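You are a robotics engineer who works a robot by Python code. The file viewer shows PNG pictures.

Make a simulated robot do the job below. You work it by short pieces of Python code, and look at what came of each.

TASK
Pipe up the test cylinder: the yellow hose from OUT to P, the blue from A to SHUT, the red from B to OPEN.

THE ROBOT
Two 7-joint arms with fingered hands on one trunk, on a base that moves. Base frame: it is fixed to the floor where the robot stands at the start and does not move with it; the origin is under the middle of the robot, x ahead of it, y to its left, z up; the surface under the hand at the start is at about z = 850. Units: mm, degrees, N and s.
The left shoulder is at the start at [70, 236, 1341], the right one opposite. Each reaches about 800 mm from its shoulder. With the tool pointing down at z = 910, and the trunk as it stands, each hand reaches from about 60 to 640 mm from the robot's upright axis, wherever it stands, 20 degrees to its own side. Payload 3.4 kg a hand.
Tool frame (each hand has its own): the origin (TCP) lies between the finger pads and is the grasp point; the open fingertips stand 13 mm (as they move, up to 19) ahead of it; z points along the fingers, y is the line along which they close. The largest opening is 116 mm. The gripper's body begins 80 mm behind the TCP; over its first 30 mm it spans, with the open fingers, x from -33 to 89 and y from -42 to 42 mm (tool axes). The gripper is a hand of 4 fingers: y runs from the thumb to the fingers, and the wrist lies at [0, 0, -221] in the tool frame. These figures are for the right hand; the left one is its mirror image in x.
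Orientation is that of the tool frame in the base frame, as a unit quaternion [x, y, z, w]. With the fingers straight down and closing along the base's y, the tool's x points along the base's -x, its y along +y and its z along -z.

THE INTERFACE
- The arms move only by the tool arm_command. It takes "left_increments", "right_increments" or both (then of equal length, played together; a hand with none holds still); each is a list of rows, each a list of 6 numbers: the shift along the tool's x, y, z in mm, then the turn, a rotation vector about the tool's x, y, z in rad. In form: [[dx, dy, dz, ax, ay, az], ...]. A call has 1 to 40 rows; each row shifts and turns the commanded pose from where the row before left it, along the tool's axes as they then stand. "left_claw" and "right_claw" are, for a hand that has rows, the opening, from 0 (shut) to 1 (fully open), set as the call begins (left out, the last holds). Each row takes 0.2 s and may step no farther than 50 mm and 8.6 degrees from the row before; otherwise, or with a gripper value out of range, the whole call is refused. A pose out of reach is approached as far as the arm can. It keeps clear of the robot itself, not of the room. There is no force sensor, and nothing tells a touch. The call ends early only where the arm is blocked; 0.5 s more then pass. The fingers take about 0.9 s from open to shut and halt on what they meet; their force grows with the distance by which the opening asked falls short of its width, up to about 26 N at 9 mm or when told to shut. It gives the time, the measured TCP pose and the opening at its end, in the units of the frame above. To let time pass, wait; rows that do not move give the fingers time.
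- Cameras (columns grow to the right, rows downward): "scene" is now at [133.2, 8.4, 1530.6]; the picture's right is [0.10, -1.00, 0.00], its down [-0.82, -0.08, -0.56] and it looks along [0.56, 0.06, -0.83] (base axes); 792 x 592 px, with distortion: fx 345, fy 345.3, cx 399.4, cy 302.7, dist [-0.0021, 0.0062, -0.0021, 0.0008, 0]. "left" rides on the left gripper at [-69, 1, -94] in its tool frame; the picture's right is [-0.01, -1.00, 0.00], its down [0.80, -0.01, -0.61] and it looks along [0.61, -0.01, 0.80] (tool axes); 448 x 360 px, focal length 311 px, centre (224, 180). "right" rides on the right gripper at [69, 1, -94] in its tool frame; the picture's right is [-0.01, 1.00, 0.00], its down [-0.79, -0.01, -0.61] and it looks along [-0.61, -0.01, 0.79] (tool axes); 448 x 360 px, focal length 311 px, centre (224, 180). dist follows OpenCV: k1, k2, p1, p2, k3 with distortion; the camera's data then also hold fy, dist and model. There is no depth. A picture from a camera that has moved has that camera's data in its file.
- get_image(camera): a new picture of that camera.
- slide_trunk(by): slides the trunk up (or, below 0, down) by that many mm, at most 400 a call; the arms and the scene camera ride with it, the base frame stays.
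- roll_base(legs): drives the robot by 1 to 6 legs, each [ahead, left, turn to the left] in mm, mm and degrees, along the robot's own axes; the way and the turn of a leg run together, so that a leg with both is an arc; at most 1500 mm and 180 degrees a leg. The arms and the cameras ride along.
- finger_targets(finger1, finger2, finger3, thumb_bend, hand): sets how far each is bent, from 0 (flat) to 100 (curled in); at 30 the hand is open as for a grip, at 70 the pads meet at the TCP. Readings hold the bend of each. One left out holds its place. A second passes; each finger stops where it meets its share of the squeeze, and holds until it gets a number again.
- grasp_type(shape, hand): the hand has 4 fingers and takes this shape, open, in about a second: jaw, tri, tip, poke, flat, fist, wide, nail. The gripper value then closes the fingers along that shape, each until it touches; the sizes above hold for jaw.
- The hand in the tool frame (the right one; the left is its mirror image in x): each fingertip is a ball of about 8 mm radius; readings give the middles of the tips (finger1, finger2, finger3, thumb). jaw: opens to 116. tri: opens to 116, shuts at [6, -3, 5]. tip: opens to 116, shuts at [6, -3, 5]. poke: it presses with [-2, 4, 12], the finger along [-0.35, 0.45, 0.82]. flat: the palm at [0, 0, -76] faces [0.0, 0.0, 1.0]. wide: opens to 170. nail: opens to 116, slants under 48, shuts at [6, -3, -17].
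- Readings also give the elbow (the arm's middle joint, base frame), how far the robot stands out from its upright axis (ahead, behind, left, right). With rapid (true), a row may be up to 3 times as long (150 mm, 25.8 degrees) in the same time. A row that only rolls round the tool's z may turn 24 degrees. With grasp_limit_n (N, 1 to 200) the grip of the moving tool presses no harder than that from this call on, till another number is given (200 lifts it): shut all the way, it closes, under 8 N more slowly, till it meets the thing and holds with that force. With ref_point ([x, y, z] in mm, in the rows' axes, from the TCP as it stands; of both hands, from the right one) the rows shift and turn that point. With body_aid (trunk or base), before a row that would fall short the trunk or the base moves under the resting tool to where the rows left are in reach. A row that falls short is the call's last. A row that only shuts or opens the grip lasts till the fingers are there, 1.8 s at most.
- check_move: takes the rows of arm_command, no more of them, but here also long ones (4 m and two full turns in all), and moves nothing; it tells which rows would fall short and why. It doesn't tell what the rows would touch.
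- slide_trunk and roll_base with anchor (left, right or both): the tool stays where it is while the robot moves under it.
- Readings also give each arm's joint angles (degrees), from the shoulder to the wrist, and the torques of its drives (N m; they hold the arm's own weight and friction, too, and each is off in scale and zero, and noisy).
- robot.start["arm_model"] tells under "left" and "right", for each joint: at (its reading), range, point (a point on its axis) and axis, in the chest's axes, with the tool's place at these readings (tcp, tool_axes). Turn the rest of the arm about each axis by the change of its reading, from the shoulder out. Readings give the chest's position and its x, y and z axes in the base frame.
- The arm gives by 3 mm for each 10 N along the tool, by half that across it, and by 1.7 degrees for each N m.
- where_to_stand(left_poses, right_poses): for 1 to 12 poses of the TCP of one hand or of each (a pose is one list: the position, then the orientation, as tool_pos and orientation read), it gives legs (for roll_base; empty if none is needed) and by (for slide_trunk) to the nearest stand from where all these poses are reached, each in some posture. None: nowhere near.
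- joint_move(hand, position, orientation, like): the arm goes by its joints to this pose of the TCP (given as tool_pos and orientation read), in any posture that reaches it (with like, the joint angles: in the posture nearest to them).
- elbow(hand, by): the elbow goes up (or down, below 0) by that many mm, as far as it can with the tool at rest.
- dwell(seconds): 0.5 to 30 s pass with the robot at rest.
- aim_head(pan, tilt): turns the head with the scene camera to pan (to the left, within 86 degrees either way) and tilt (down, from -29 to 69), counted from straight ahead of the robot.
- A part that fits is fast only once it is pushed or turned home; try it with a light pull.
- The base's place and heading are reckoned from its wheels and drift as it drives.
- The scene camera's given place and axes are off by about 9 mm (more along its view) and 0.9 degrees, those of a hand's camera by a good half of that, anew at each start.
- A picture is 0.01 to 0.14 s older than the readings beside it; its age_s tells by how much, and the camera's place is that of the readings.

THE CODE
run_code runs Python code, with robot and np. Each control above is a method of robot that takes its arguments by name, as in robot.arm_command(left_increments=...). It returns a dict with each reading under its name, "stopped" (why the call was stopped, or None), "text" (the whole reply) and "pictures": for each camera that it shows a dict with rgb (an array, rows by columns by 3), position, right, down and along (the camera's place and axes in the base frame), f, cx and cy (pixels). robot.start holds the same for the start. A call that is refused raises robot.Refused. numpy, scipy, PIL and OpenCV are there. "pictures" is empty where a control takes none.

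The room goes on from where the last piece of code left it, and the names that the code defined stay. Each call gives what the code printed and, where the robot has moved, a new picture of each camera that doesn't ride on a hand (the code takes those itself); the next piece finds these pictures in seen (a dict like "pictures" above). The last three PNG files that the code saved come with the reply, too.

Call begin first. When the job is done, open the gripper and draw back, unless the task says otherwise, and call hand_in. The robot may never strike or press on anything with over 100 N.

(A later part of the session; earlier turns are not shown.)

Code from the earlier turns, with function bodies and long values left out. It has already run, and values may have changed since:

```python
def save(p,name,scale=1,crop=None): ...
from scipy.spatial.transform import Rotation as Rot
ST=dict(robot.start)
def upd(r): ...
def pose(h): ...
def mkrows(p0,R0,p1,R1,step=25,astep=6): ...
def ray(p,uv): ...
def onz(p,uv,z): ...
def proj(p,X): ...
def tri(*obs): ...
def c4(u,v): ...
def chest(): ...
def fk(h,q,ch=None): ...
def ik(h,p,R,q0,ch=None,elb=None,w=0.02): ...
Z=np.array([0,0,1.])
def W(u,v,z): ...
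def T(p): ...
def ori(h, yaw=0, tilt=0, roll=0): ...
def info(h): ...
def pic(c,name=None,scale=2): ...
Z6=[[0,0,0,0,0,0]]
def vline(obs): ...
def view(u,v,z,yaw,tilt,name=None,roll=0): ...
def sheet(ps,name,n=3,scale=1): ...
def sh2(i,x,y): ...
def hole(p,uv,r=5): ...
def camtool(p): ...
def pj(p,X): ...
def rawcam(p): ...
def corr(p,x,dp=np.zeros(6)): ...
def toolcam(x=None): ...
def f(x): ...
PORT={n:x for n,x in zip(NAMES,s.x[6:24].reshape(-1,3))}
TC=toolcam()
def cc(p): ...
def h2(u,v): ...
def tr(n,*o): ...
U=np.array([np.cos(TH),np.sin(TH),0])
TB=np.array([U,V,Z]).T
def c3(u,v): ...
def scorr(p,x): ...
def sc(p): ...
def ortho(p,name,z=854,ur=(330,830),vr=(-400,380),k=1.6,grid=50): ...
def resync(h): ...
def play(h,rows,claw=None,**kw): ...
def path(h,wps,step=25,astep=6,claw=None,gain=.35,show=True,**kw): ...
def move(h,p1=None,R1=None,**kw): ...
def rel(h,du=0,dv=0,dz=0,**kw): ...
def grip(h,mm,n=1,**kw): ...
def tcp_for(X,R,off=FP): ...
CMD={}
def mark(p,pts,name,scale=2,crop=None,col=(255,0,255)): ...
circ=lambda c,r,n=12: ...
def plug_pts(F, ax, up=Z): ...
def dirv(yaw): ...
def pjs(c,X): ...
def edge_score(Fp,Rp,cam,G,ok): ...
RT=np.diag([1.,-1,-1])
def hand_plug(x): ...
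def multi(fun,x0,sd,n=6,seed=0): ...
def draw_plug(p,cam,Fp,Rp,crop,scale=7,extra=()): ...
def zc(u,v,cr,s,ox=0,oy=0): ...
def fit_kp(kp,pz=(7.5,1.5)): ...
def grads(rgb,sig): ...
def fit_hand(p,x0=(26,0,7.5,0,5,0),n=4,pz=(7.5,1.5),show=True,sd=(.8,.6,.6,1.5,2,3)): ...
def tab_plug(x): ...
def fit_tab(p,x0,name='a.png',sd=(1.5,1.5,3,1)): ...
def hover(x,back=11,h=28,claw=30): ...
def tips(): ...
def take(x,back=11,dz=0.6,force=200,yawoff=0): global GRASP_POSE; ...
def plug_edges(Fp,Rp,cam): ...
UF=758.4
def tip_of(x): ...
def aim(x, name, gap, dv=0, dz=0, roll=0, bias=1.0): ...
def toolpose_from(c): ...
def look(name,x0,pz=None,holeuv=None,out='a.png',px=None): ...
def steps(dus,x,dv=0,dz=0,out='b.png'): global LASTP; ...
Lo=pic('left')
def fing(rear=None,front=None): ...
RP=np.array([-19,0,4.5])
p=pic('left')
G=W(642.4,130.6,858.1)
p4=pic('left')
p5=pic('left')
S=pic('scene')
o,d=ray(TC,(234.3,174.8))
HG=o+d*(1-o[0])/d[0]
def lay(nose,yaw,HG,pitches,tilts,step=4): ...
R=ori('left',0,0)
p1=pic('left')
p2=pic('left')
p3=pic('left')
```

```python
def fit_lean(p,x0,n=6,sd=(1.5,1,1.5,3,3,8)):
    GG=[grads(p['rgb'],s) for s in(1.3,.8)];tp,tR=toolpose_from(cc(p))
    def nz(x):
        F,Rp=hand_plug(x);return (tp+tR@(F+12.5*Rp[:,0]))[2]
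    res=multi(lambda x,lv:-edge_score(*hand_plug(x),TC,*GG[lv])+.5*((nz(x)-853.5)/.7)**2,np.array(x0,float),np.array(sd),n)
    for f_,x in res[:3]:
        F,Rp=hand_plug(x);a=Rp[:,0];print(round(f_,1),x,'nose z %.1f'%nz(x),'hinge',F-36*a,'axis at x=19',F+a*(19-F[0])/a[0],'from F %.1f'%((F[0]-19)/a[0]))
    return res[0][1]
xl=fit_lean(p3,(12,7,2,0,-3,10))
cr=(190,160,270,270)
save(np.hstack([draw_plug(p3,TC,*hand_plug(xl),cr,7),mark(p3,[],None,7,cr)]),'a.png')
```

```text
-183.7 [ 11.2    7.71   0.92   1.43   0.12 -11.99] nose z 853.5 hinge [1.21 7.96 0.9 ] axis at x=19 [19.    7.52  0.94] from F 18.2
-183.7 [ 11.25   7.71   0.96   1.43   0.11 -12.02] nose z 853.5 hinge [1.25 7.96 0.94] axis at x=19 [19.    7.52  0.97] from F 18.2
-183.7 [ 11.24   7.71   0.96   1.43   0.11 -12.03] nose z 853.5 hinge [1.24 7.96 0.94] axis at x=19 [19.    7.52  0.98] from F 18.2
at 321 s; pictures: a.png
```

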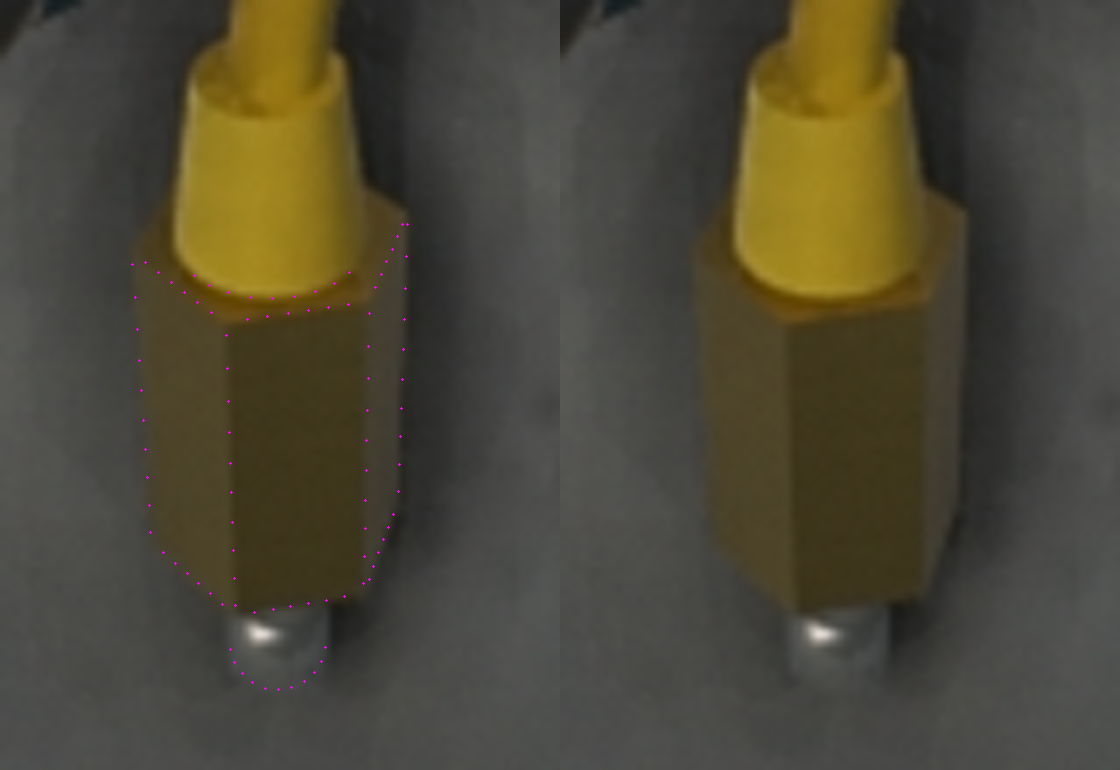

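```python
upd(robot.finger_targets(hand='left',finger2=54,finger3=64));upd(robot.finger_targets(hand='left',finger2=54,finger3=64));print(ST['left_bend'],tips())
def adjust(x,dpitch,droll):
    p0,R0=CMD['left'];F,Rp=hand_plug(x);Hh=F-36*Rp[:,0];Hw=p0+R0@Hh;ax=R0@Rp[:,0]
    R1=R0@Rot.from_euler('y',dpitch,degrees=True).as_matrix()
    R1=Rot.from_rotvec(ax*np.radians(droll)).as_matrix()@R1
    move('left',Hw-R1@Hh,R1,step=3,astep=2.5,gain=0)
    Rn=R1.T@R0@Rp;return np.r_[Hh+10*Rn[:,0],Rot.from_matrix(RT.T@Rn).as_euler('ZYX',degrees=True)]
print(T(ori('left',0,-26)@Rot.from_euler('y',9,degrees=True).as_matrix()[:,2]),T(ori('left',0,-17)[:,2]))
xg=adjust(xl,9,18);print('expected',xg)
p=pic('left');xl2=fit_lean(p,xg)
save(np.hstack([draw_plug(p,TC,*hand_plug(xl2),cr,7),mark(p,[],None,7,cr)]),'a.png');save(p,'b.png',2)
```

```text
[66.0, 52.0, 64.0, 71.0] [[-19.0, 15.1, 2.0], [19.3, 33.6, 5.2], [18.8, -16.9, 4.9], [-19.3, -5.3, 3.5]]
[-0.29 -0.   -0.96] [-0.29  0.   -0.96]
left uvz [609.73 142.31 881.8 ] err [ 2.54 -2.46  2.97] rot [-0.53 -0.28 -0.2 ] open 4.5 elbow [ 425.  197. 1222.] q567 [73.0, -87.2, -62.9]
expected [ 11.08   7.71   2.48   1.45   9.12 -29.77]
-176.7 [ 10.62   7.13   2.39   1.72  15.86 -24.9 ] nose z 853.7 hinge [ 1.    7.42 -0.34] axis at x=19 [19.    6.88  4.78] from F 17.3
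-176.7 [ 10.69   7.11   2.5    1.64  15.77 -24.82] nose z 853.6 hinge [ 1.07  7.39 -0.22] axis at x=19 [19.    6.88  4.85] from F 17.4
-176.4 [ 11.05   7.13   2.85   1.76  15.73 -24.99] nose z 853.2 hinge [1.43 7.42 0.14] axis at x=19 [19.    6.88  5.09] from F 17.7
at 326 s; pictures: scene, a.png, b.png
```

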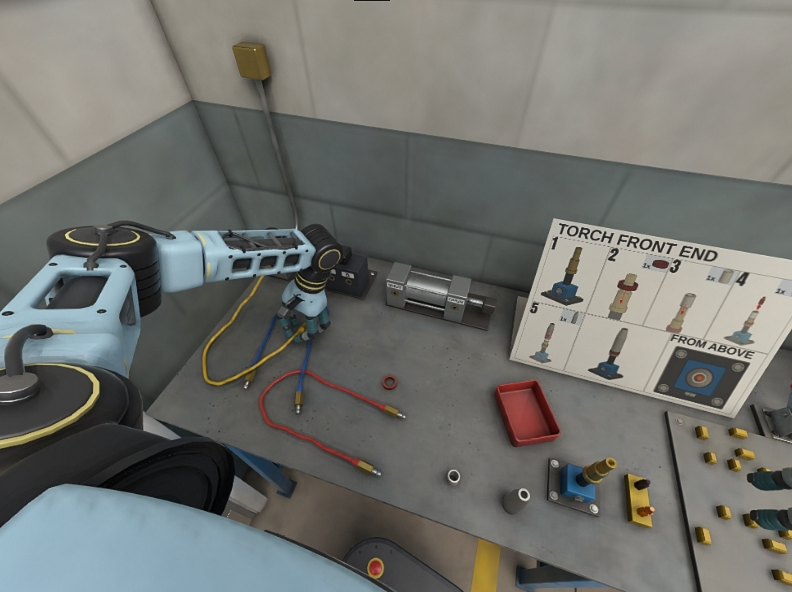

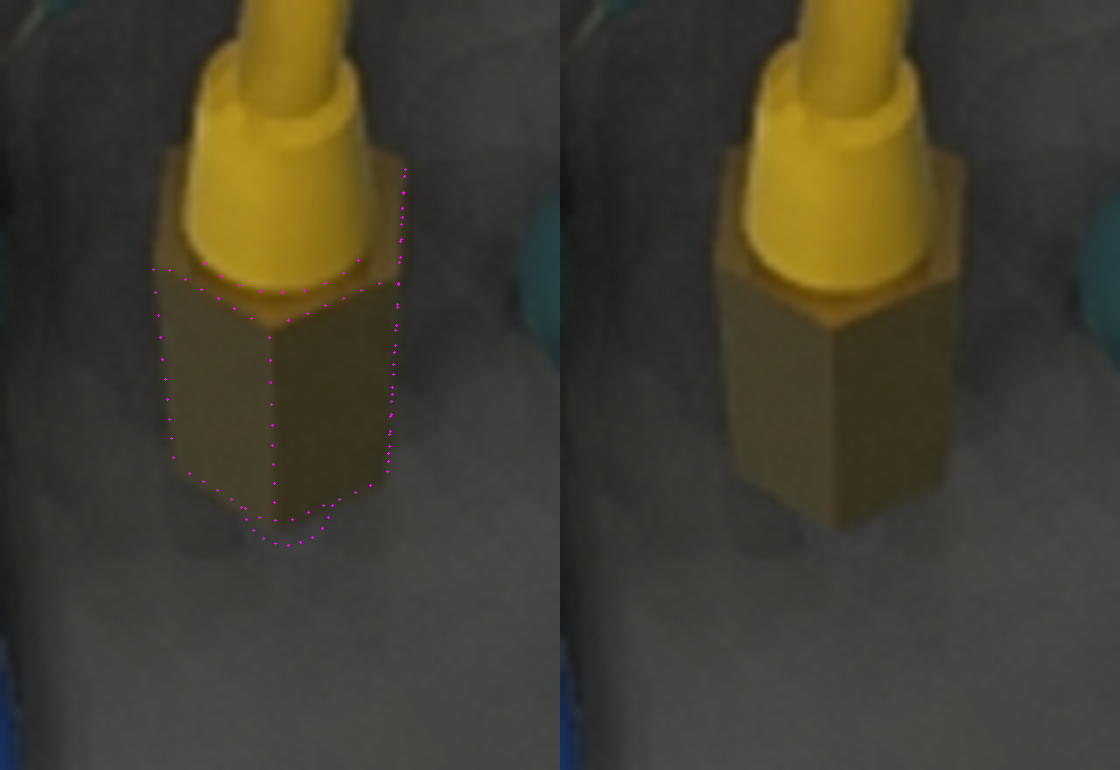

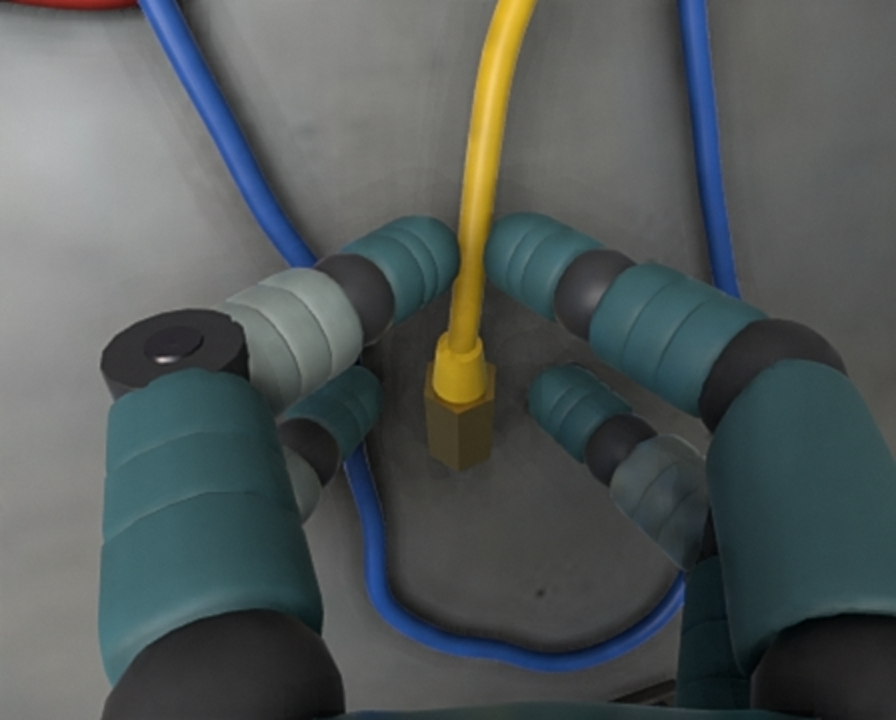

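```python
for i in range(2): upd(robot.finger_targets(hand='left',finger2=58,finger3=66))
print(ST['left_bend'],tips())
p=pic('left');xl2=fit_lean(p,xl2)
xg=adjust(xl2,8-xl2[4],2);print('expected',xg)
p=pic('left');xl3=fit_lean(p,xg)
save(np.hstack([draw_plug(p,TC,*hand_plug(xl3),cr,7),mark(p,[],None,7,cr)]),'a.png');save(p,'b.png',2)
```

```text
[66.0, 57.0, 66.0, 71.0] [[-19.6, 14.1, 0.7], [18.3, 26.8, 3.5], [19.0, -13.8, 4.5], [-19.4, -4.0, 3.1]]
-176.7 [ 10.12   7.28   1.23   1.81  15.4  -25.09] nose z 853.6 hinge [ 0.49  7.59 -1.43] axis at x=19 [19.    7.    3.68] from F 16.8
-176.7 [ 10.11   7.29   1.21   1.82  15.39 -25.11] nose z 853.7 hinge [ 0.47  7.59 -1.44] axis at x=19 [19.    7.    3.66] from F 16.8
-176.7 [ 10.12   7.29   1.22   1.86  15.4  -25.15] nose z 853.6 hinge [ 0.49  7.6  -1.43] axis at x=19 [19.    7.    3.67] from F 16.8
left uvz [609.01 141.35 881.4 ] err [ 1.82 -3.38  2.22] rot [-0.5  -0.26 -0.08] open 4.4 elbow [ 440.  169. 1211.] q567 [74.3, -94.1, -66.6]
expected [ 10.38   7.28  -0.04   1.76   8.   -27.33]
-179.4 [ 10.75   7.32  -0.47   1.55   9.51 -25.38] nose z 853.3 hinge [ 0.89  7.58 -2.12] axis at x=19 [19.    7.09  0.92] from F 17.6
-179.4 [ 10.68   7.32  -0.55   1.55   9.55 -25.37] nose z 853.4 hinge [ 0.82  7.59 -2.21] axis at x=19 [19.    7.09  0.85] from F 17.6
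-179.4 [ 10.8    7.32  -0.42   1.56   9.49 -25.4 ] nose z 853.3 hinge [ 0.94  7.59 -2.07] axis at x=19 [19.    7.1   0.95] from F 17.7
at 330 s; pictures: scene, a.png, b.png
```

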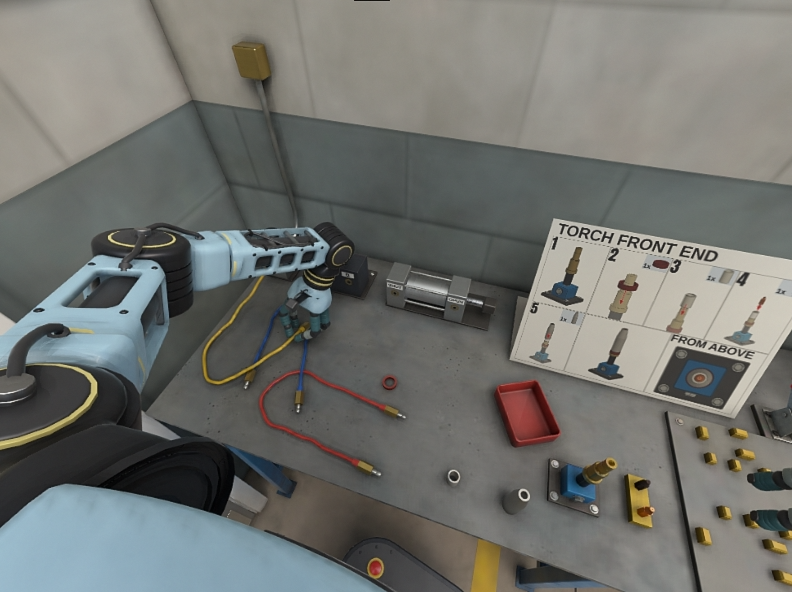

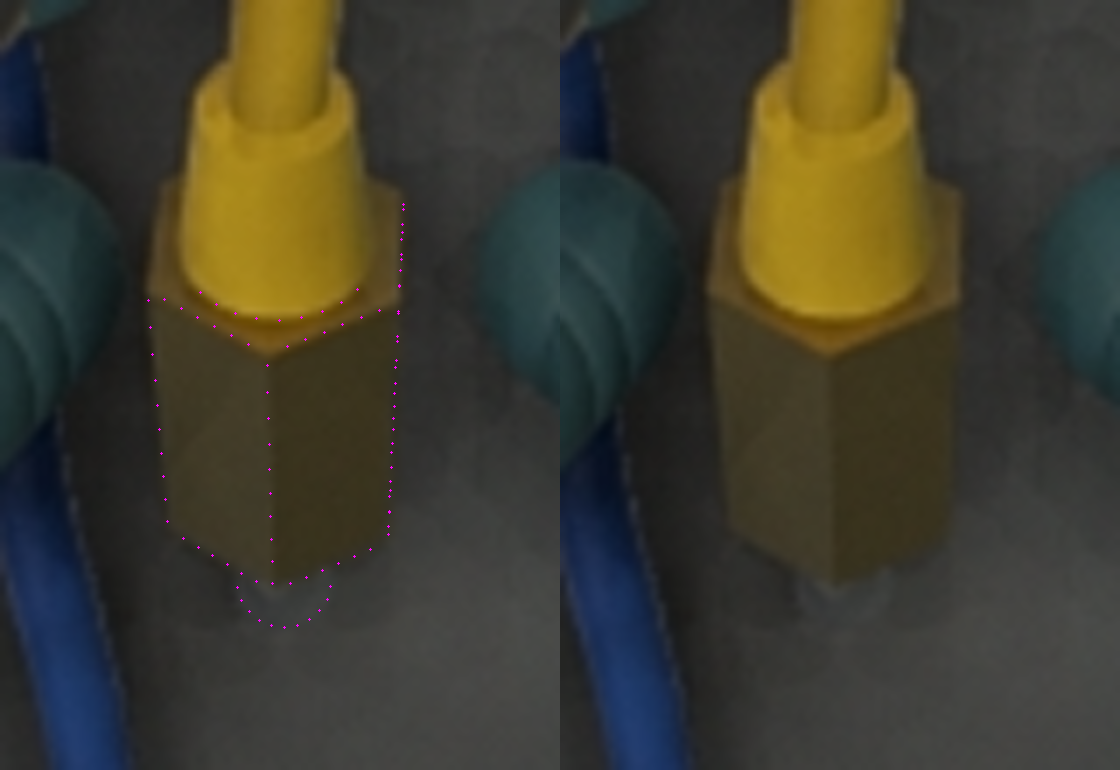

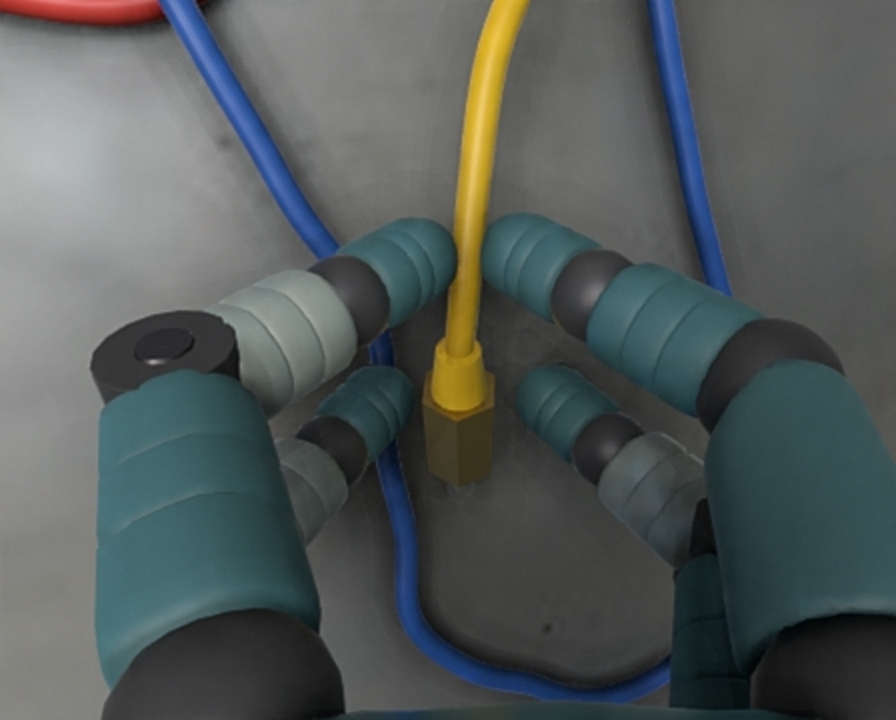

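```python
rel('left',dz=3.5,step=2)
p0_=pic('left');xl3=fit_lean(p0_,xl3,n=2)
fing(None,85);fing(None,85)
p1=pic('left')
rel('left',dz=15,step=3);print(tips());p2=pic('left')
sheet([mark(p,[],None,3,(170,90,320,290)) for p in(p0_,p1,p2)],'a.png',3)
```

```text
left uvz [609.44 145.15 882.8 ] err [2.25 0.42 0.12] rot [-0.16  0.01  0.15] open 4.4 elbow [ 442.  168. 1210.] q567 [74.2, -94.5, -66.2]
-162.4 [ 11.08   7.59   0.09   0.1   10.23 -24.07] nose z 853.4 hinge [ 1.24  7.61 -1.68] axis at x=19 [19.    7.58  1.52] from F 18.0
-162.2 [ 11.44   7.57   0.46   0.06  10.06 -24.06] nose z 853.0 hinge [ 1.59  7.58 -1.29] axis at x=19 [19.    7.56  1.8 ] from F 18.3
bend [66.0, 62.0, 71.0, 71.0] [[-19.6, 14.1, 0.7], [19.2, 20.0, 4.3], [19.1, -6.5, 1.6], [-19.4, -4.0, 3.1]]
bend [66.0, 61.0, 72.0, 71.0] [[-19.6, 14.1, 0.7], [18.7, 21.0, 5.0], [18.5, -5.3, 1.7], [-19.4, -4.0, 3.1]]
left uvz [607.75 143.99 896.8 ] err [ 0.56 -0.74 -0.88] rot [ 0.06  0.02 -0.01] open 4.4 elbow [ 441.  174. 1216.] q567 [74.4, -96.5, -65.7]
[[-19.6, 14.1, 0.7], [18.7, 21.0, 5.0], [18.5, -5.3, 1.7], [-19.4, -4.0, 3.1]]
at 334 s; pictures: scene, a.png
```

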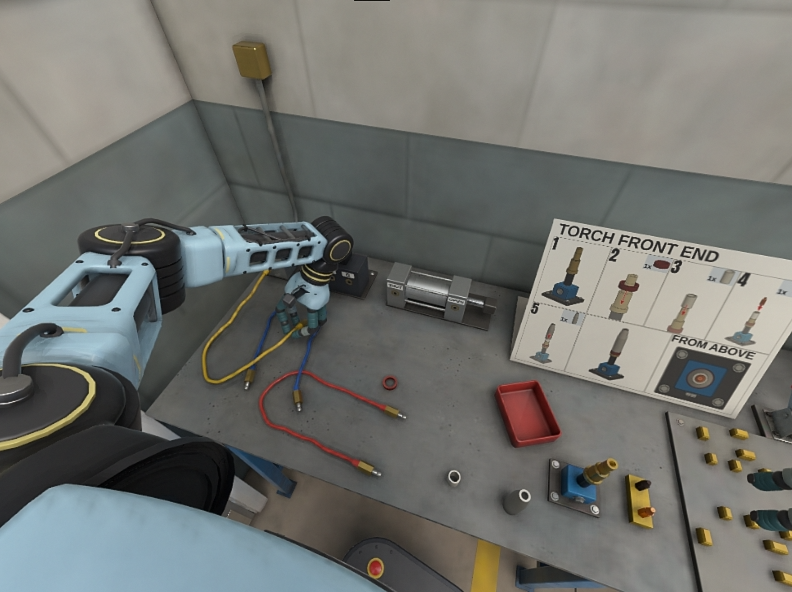

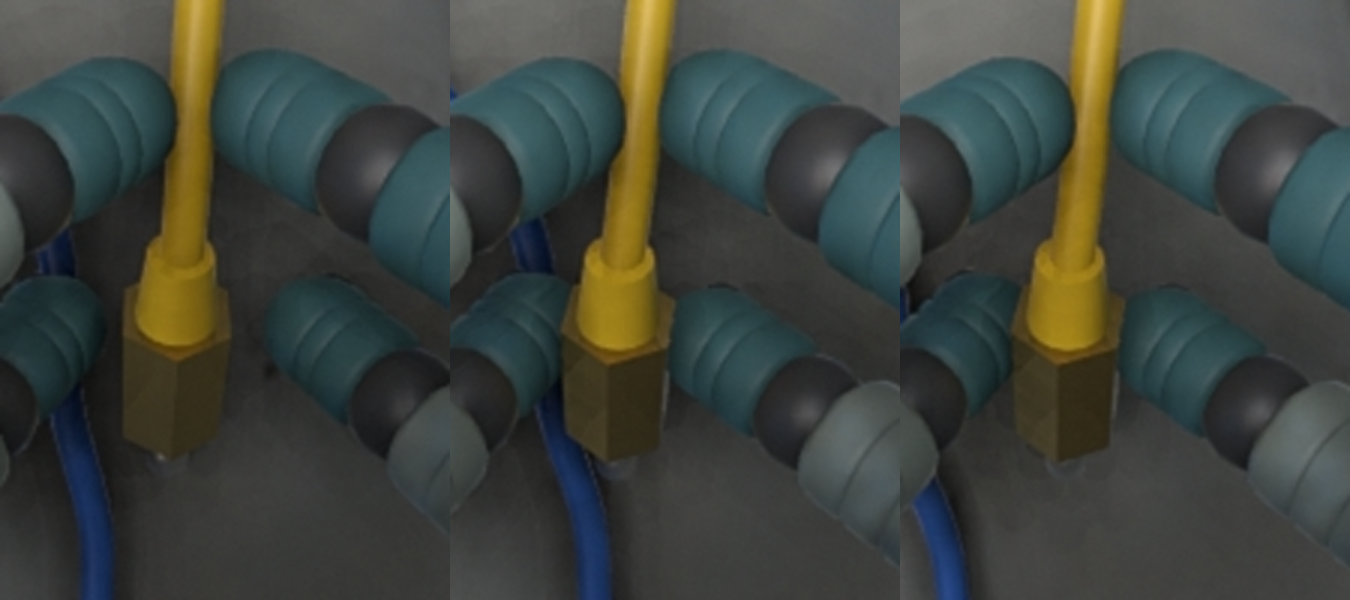

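```python
xh=fit_hand(p2,(11,7.6,0.3,0,10,-20),pz=(0.3,.8))
pp,RR=aim(xh,'P',70)
move('left',pp+[0,0,5],RR,step=6,astep=3)
move('left',*aim(xh,'P',25),step=6,astep=3)
print(tips())
def look(name,x0,pz=None,holeuv=None,out='a.png',px=None):
    p=pic('left');c=cc(p)
    x=fit_hand(p,x0,n=3,pz=(x0[2],.4) if pz is None else pz,show=False)
    tp,tR=toolpose_from(c);F,Rp=hand_plug(x);tip=tp+tR@tip_of(x);ax=T(tR@Rp[:,0])
    uv=pj(c,PORT[name]);h,a,_=hole(p,uv if holeuv is None else holeuv)
    o,d=ray(c,h);H=o+d*(UF-o@U)/(d@U)
    print('plug',x,'| yaw %.1f pitchdown %.1f'%(np.degrees(np.arctan2(ax[1],ax[0])),-np.degrees(np.arcsin(ax[2]))+1))
    print('tip',T(tip),'hole seen',T(H),'area %.0f'%a,'hole-tip',T(H-tip),'port-tip',T(PORT[name]-tip),'tips',tips())
    m=pj(TC,F).round().astype(int);global CR;CR=(m[0]-40,m[1]-55,m[0]+40,m[1]+55)
    im=np.hstack([draw_plug(p,TC,F,Rp,CR,7,extra=[h,uv]),mark(p,[],None,7,CR)])
    if out: save(im,out)
    return x,T(H-tip),p
xh,e,p=look('P',xh);save(p,'b.png',2)
```

```text
-172.2 [ 12.77   9.12   0.96  -0.42  10.18 -23.07] tip [54.11  9.42  8.38]
-172.2 [ 12.77   9.12   0.96  -0.41  10.18 -23.06] tip [54.1   9.42  8.39]
left uvz [633.61 176.74 904.  ] err [-0.04 -1.44 -3.63] rot [ 0.01  0.33 -0.08] open 4.4 elbow [ 337.  254. 1274.] q567 [78.1, -50.9, -62.8]
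left uvz [678.77 178.04 902.  ] err [ 0.12 -0.15 -0.63] rot [ 0.1   0.09 -0.07] open 4.4 elbow [ 370.  241. 1253.] q567 [80.0, -54.1, -68.1]
[[-18.3, 16.1, 1.7], [18.7, 21.0, 5.0], [18.5, -5.3, 1.7], [-19.4, -4.0, 3.1]]
plug [ 12.32   8.85   1.    -0.13   7.66 -20.68] | yaw 0.1 pitchdown -2.4
tip [732.96 169.38 906.2 ] hole seen [758.4  169.83 904.56] area 100 hole-tip [25.44  0.45 -1.64] port-tip [25.46 -0.23 -1.29] tips [[-18.3, 16.1, 1.7], [18.7, 21.0, 5.0], [18.5, -5.3, 1.7], [-19.4, -4.0, 3.1]]
at 340 s; pictures: scene, a.png, b.png
```

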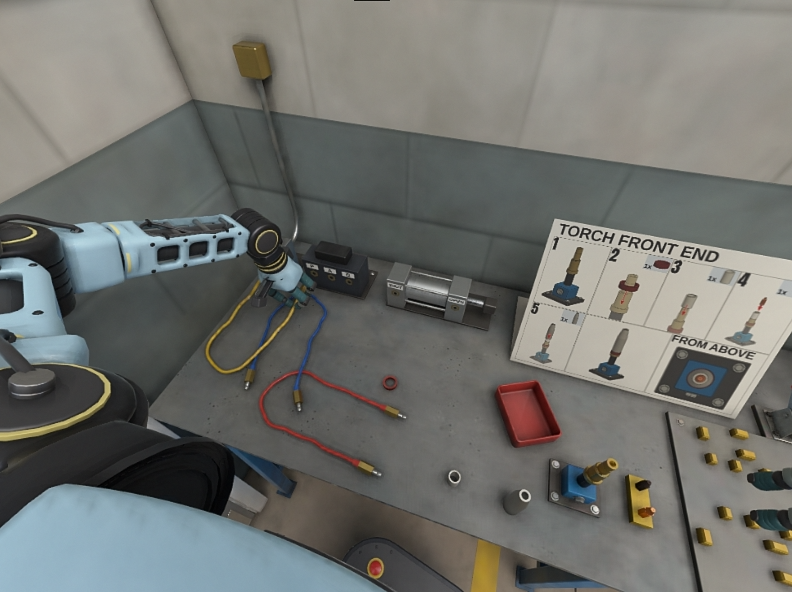

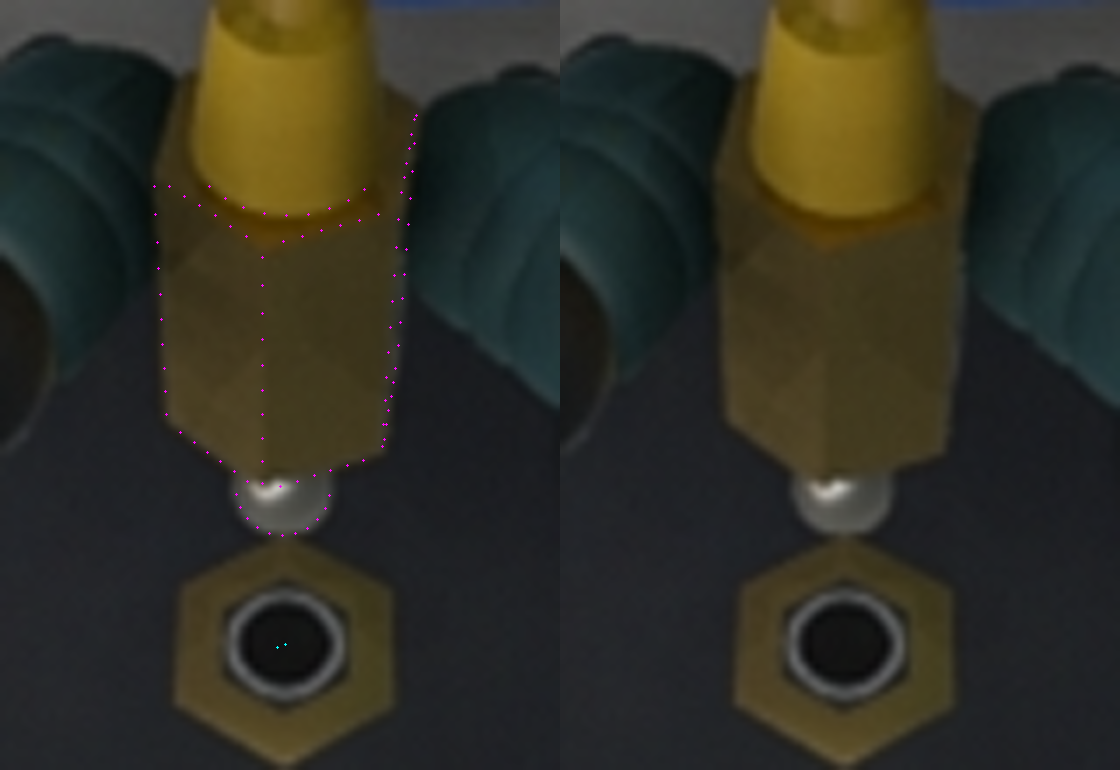

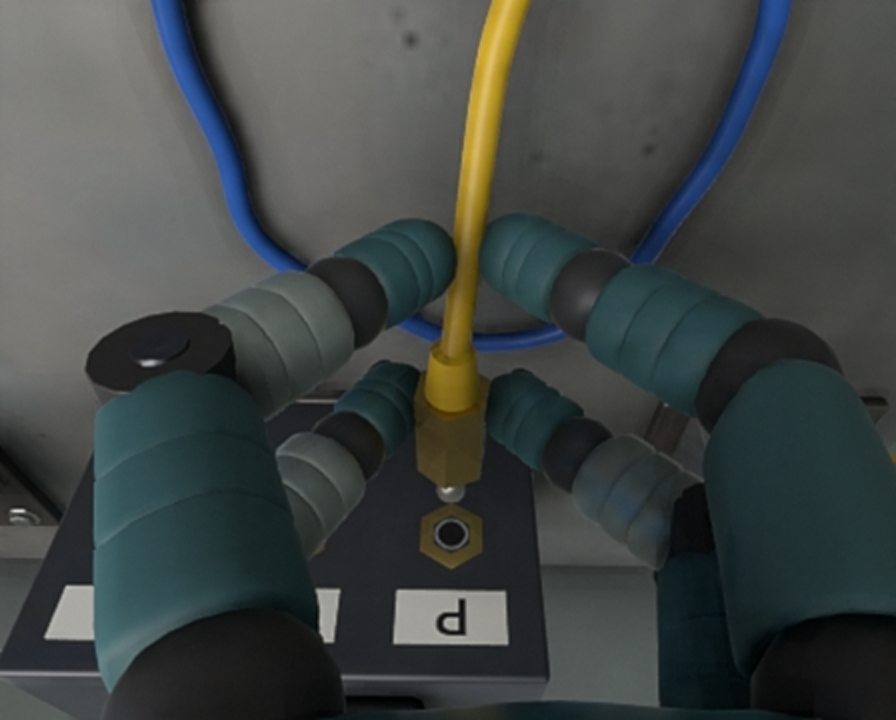

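```python
def steps(dus,x,dv=0,dz=0,out='b.png',stop=None):
    ims=[];global LASTP
    for du in dus:
        rel('left',du=du,dv=dv,dz=dz,step=1.5,show=False)
        p=pic('left');x=fit_hand(p,x,n=1,pz=(x[2],.4),show=False);LASTP=p
        tp,tR=toolpose_from(cc(p));tq=ST['left_joint torques']
        print('cmd u %.1f'%T(CMD['left'][0])[0],'tcp',T(tp),'plug',x,'tip',T(tp+tR@tip_of(x)),'tq567',tq[4:])
        ims.append(mark(p,[],None,4,CR))
        if stop and abs(tq[5]-.15)>stop: print('force stop');break
    sheet(ims,out,4);return x
move('left',*aim(xh,'P',15),step=3,astep=2,gain=0)
xh,e,p=look('P',xh,out=None)
rel('left',dv=e[1],dz=e[2])
xh,e,p=look('P',xh)
```

```text
left uvz [690.21 177.43 901.4 ] err [ 1.13 -0.55 -1.9 ] rot [-0.08 -0.44  0.07] open 4.4 elbow [ 380.  232. 1248.] q567 [82.1, -57.1, -71.1]
plug [ 12.37   9.06   1.06   0.25   7.62 -21.95] | yaw 0.5 pitchdown -0.4
tip [744.73 168.19 903.75] hole seen [758.4  169.04 903.75] area 123 hole-tip [13.67  0.85  0.  ] port-tip [13.69  0.97  1.16] tips [[-18.3, 16.1, 1.7], [18.7, 21.0, 5.0], [18.5, -5.3, 1.7], [-19.4, -4.0, 3.1]]
left uvz [691.07 178.06 903.3 ] err [ 1.99 -0.78 -0.  ] rot [-0.08 -0.44  0.07] open 4.4 elbow [ 379.  233. 1248.] q567 [82.1, -57.2, -71.2]
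plug [ 12.39   9.06   1.1    0.35   7.96 -23.3 ] | yaw 0.5 pitchdown -0.1
tip [745.14 169.51 905.39] hole seen [758.4  169.5  904.71] area 75 hole-tip [13.26 -0.02 -0.68] port-tip [13.28 -0.36 -0.49] tips [[-18.3, 16.1, 1.7], [18.7, 21.0, 5.0], [18.5, -5.3, 1.7], [-19.4, -4.0, 3.1]]
at 342 s; pictures: scene, a.png
```

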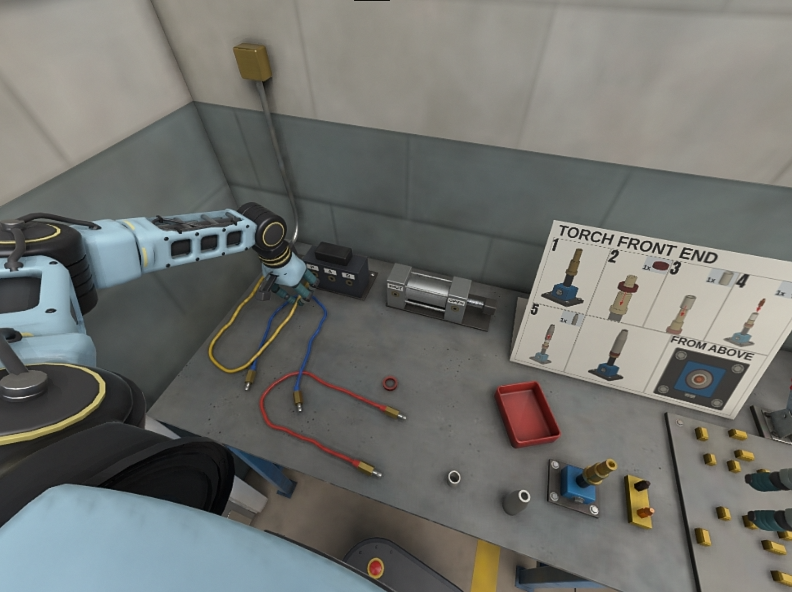

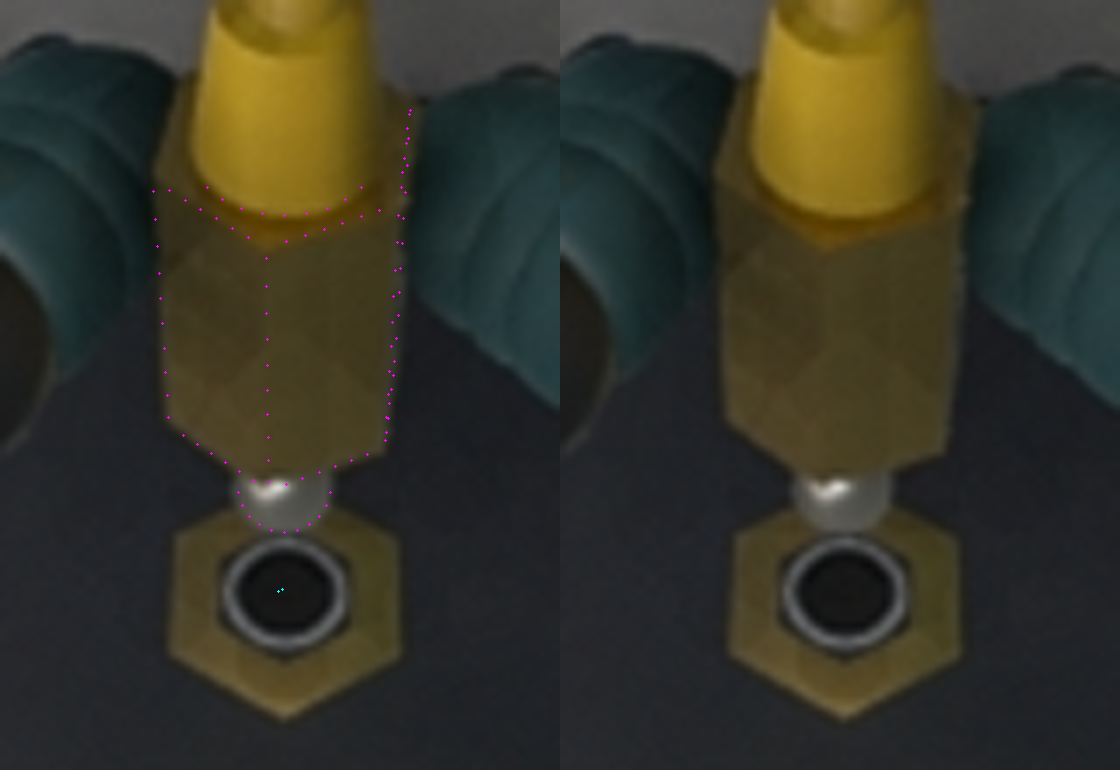

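```python
rel('left',du=4,dz=-0.4,step=2)
xh=steps([5,3,3,3,3,3,2],xh,stop=1.6);print(tips())
```

```text
left uvz [694.15 179.01 902.8 ] err [ 1.07  0.18 -0.1 ] rot [-0.08 -0.44  0.07] open 4.4 elbow [ 384.  230. 1247.] q567 [82.2, -57.2, -71.8]
cmd u 698.1 tcp [699.12 178.19 902.21] plug [ 12.54   8.99   1.24   0.16   7.54 -21.7 ] tip [753.72 169.52 904.09] tq567 [-0.16, 0.08, 0.21]
cmd u 701.1 tcp [701.88 178.42 902.39] plug [ 12.63   8.95   1.32   0.11   7.54 -21.88] tip [756.58 169.77 904.24] tq567 [-0.16, 0.13, 0.19]
cmd u 704.1 tcp [705.62 177.18 902.41] plug [ 12.66   8.97   1.37   0.11   7.71 -21.23] tip [760.36 168.47 904.1 ] tq567 [-0.26, 0.1, 0.26]
cmd u 707.1 tcp [706.83 178.27 903.43] plug [ 12.73   8.95   1.33   0.03   8.32 -22.22] tip [761.63 169.47 904.72] tq567 [-0.15, 0.11, 0.17]
cmd u 710.1 tcp [710.   177.73 902.65] plug [ 12.7    8.99   1.42  -0.17   8.18 -21.72] tip [764.78 168.74 903.89] tq567 [-0.25, 0.52, 0.2]
cmd u 713.1 tcp [711.9  177.94 903.21] plug [ 12.56   9.1    1.49   0.98   8.02 -22.34] tip [766.55 169.66 904.08] tq567 [-0.3, 1.46, 0.19]
cmd u 715.1 tcp [714.33 177.98 902.47] plug [ 12.63   8.96   1.5    0.1    8.57 -21.67] tip [769.05 169.19 903.  ] tq567 [-0.29, 1.01, 0.28]
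[[-18.3, 16.1, 1.7], [18.7, 21.0, 5.0], [18.5, -5.3, 1.7], [-19.4, -4.0, 3.1]]
at 350 s; pictures: scene, b.png
```

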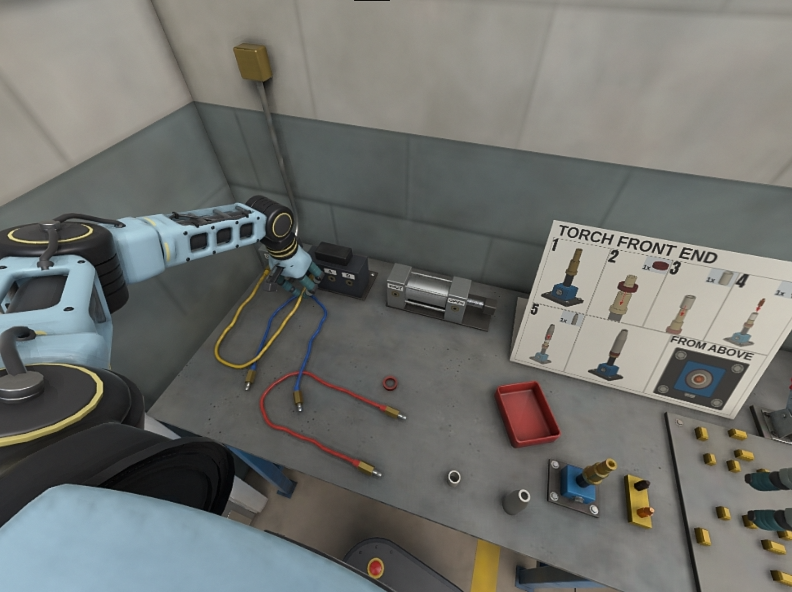

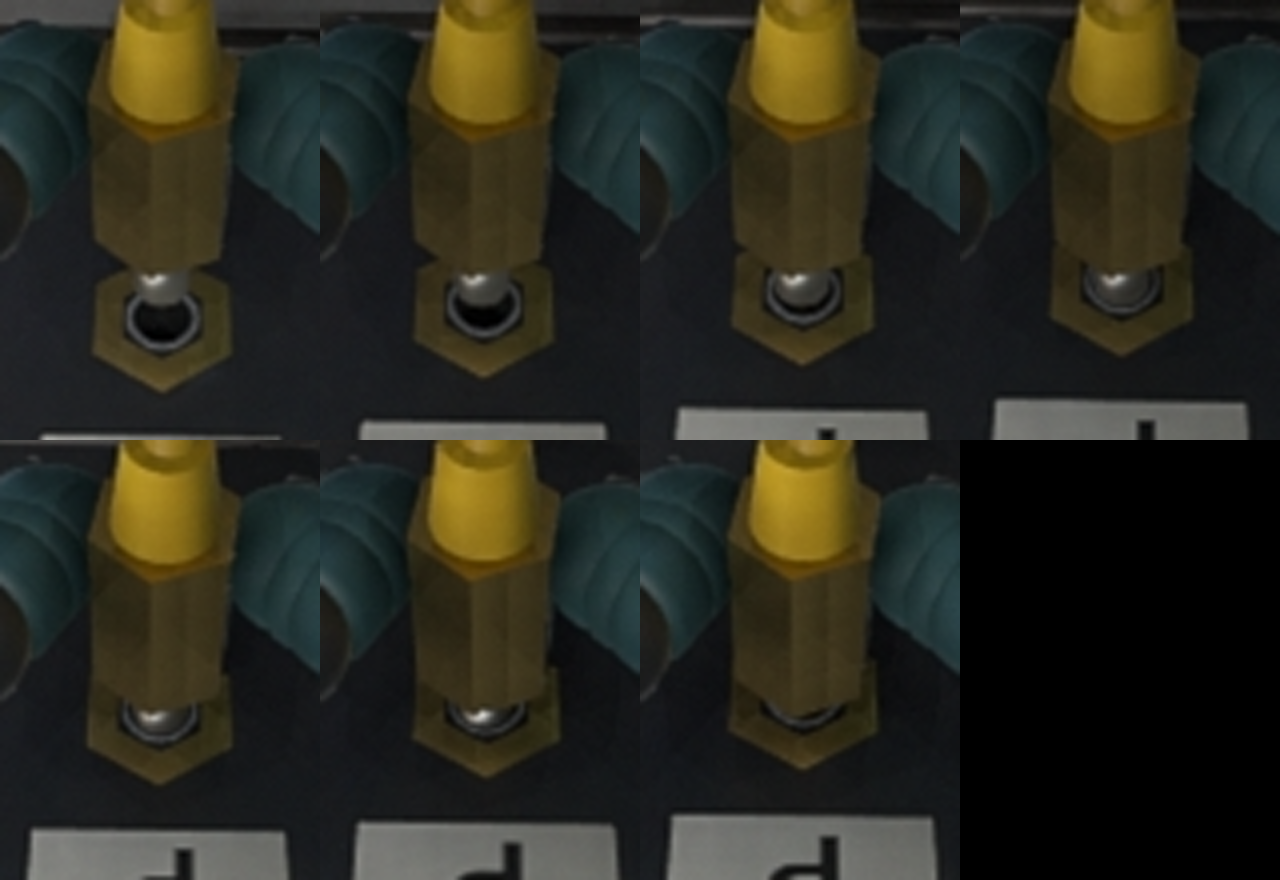

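```python
play('left',Z6,grasp_limit_n=200)
fing(None,85)
xh=steps([3,3,2,2,2,2],xh,stop=4.6);print(tips())
```

```text
bend [66.0, 60.0, 72.0, 71.0] [[-19.1, 15.1, 0.4], [19.0, 21.2, 5.8], [18.6, -4.4, 0.7], [-19.4, -4.0, 3.1]]
cmd u 718.1 tcp [716.   178.03 901.74] plug [ 12.26   9.99   1.66   0.93   8.15 -19.46] tip [770.38 168.83 902.3 ] tq567 [-0.28, 1.54, 0.19]
cmd u 721.1 tcp [718.39 178.91 902.8 ] plug [ 11.92   9.96   1.79  -0.23   7.41 -19.27] tip [772.42 168.79 903.73] tq567 [-0.42, 2.36, 0.25]
cmd u 723.1 tcp [719.38 177.88 902.53] plug [ 11.75  10.1    1.81   0.39   8.02 -19.49] tip [773.26 168.08 902.91] tq567 [-0.51, 2.69, 0.27]
cmd u 725.1 tcp [721.27 178.49 901.78] plug [ 11.45  10.26   1.93   0.4    7.25 -19.14] tip [774.87 168.52 902.56] tq567 [-0.56, 3.2, 0.36]
cmd u 727.1 tcp [721.34 179.09 902.05] plug [ 11.38  10.76   1.94   0.06   8.23 -20.74] tip [774.87 168.31 902.13] tq567 [-0.48, 3.35, 0.37]
cmd u 729.1 tcp [726.74 179.92 897.79] plug [ 11.86  11.76   1.71   1.12   6.84 -19.89] tip [780.69 168.94 899.06] tq567 [-0.35, 2.83, 0.36]
[[-18.6, 15.9, 0.5], [18.8, 20.4, 5.7], [19.5, -3.1, 1.2], [-18.4, -5.1, 4.3]]
at 355 s; pictures: scene, b.png
```

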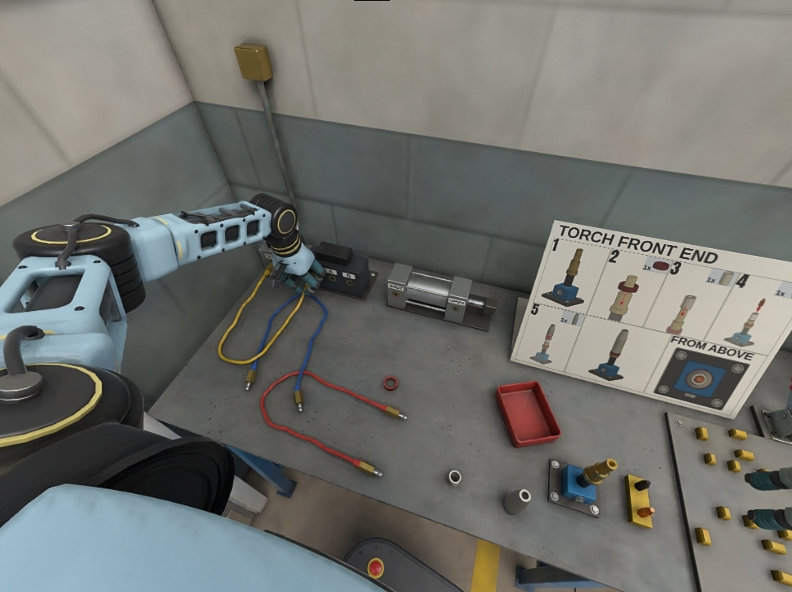

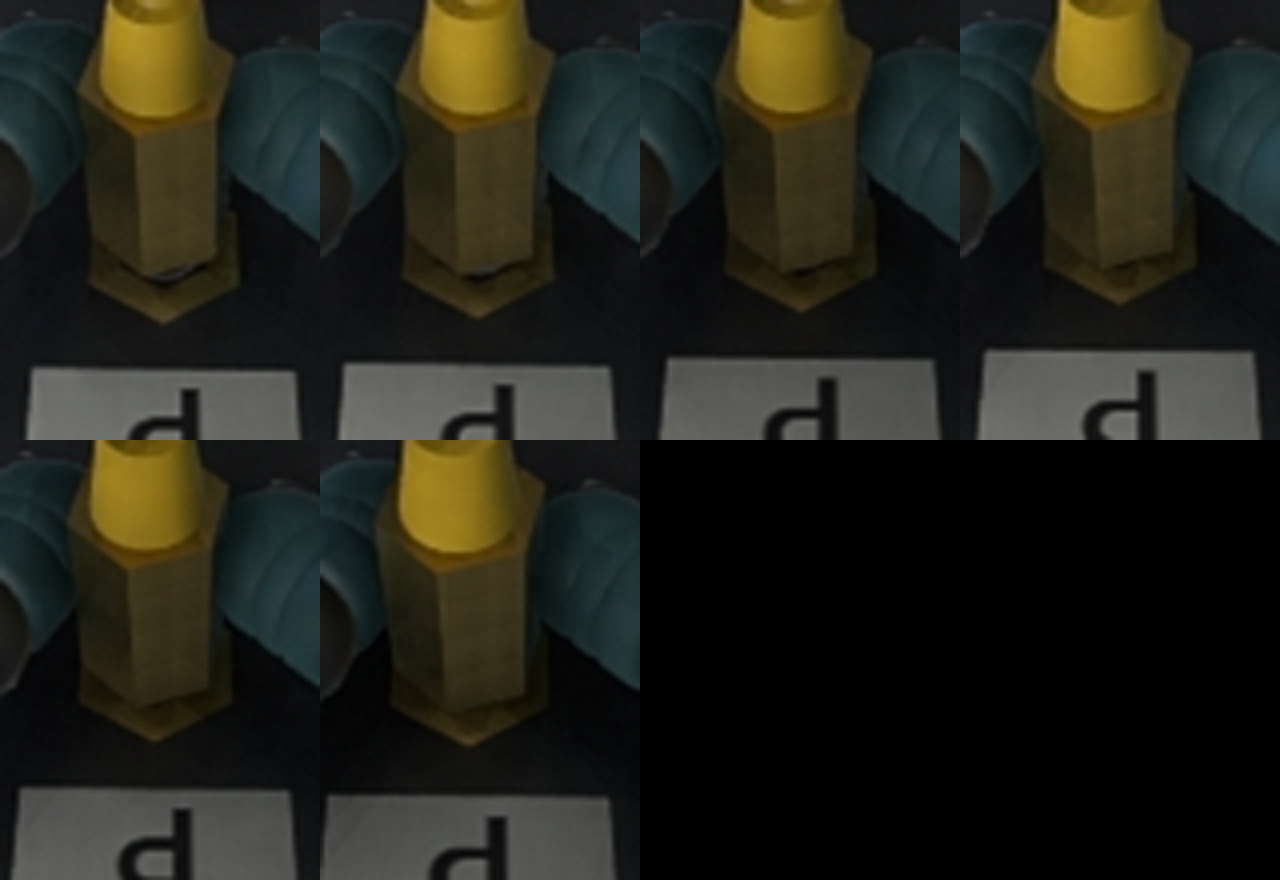

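```python
save(LASTP,'c.png',2)
rel('left',du=-6,step=1.5);print(ST['left_joint torques'])
grip('left',40,n=1);print(T(ST['left_tool_pos']))
def fit_port(p,name,d0=14,roll0=0,out='a.png',rolls=None):
    # plug on the port's axis: depth and roll; the picture's shift is taken from the hex collar / given pose
    c=cc(p);GG=[grads(p['rgb'],s) for s in(1.3,.8)]
    def pl(x):
        Rp=TB@Rot.from_euler('ZYX',[x[4],x[5],x[1]],degrees=True).as_matrix()
        return PORT[name]+W(x[0]-16,x[2],x[3]),Rp
    res=[]
    for r0 in (rolls or [roll0]):
        res+=multi(lambda x,lv:-edge_score(*pl(x),c,*GG[lv])+.5*((x[2]/.7)**2+(x[3]/.3)**2+(x[4]/1.5)**2+(x[5]/1.5)**2),np.array([d0,r0,0,0,0,0.]),np.array([2,6,.7,.3,1,1]),3)
    res.sort(key=lambda a:a[0]);x=res[0][1];print('depth %.1f roll %.0f'%(x[0],x[1]),x[2:],round(res[0][0],1))
    m=pj(c,pl(x)[0]).round().astype(int);cr=(m[0]-40,m[1]-60,m[0]+40,m[1]+40)
    im=np.hstack([draw_plug(p,c,*pl(x),cr,7),mark(p,[],None,7,cr)])
    if out:save(im,out)
    return x
R=ori('left',0,0)
move('left',tcp_for(PORT['P']+W(-22,0,30),R),R,step=8,astep=3)
p=pic('left');xP=fit_port(p,'P',13,-20);save(p,'b.png',2)
xO=fit_port(Lo,'OUT',16,0,out=None)
```

```text
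left uvz [725.6  179.88 897.8 ] err [ 2.52  1.05 -5.1 ] rot [-0.01  0.01 -0.16] open 4.3 elbow [ 409.  210. 1234.] q567 [83.0, -59.7, -76.8]
[12.35, 6.85, 7.79, 0.96, -0.29, 0.89, 0.35]
open 41.0 [[-19.2, 27.6, 5.6], [18.7, 28.9, 3.7], [19.4, -28.0, 4.4], [-19.1, -27.9, 3.8]]
[724.51 178.69 901.3 ]
left uvz [718.49 168.25 940.  ] err [ 1.07 -0.9   0.6 ] rot [ 0.1  -0.13  0.16] open 41.0 elbow [ 421.  201. 1242.] q567 [84.2, -74.9, -78.2]
depth 10.9 roll -18 [-0.21 -0.05 -0.33  3.1 ] -188.6
depth 13.8 roll -3 [ 0.18 -0.01 -0.41  2.79] -174.8
at 359 s; pictures: scene, c.png, a.png, b.png
```

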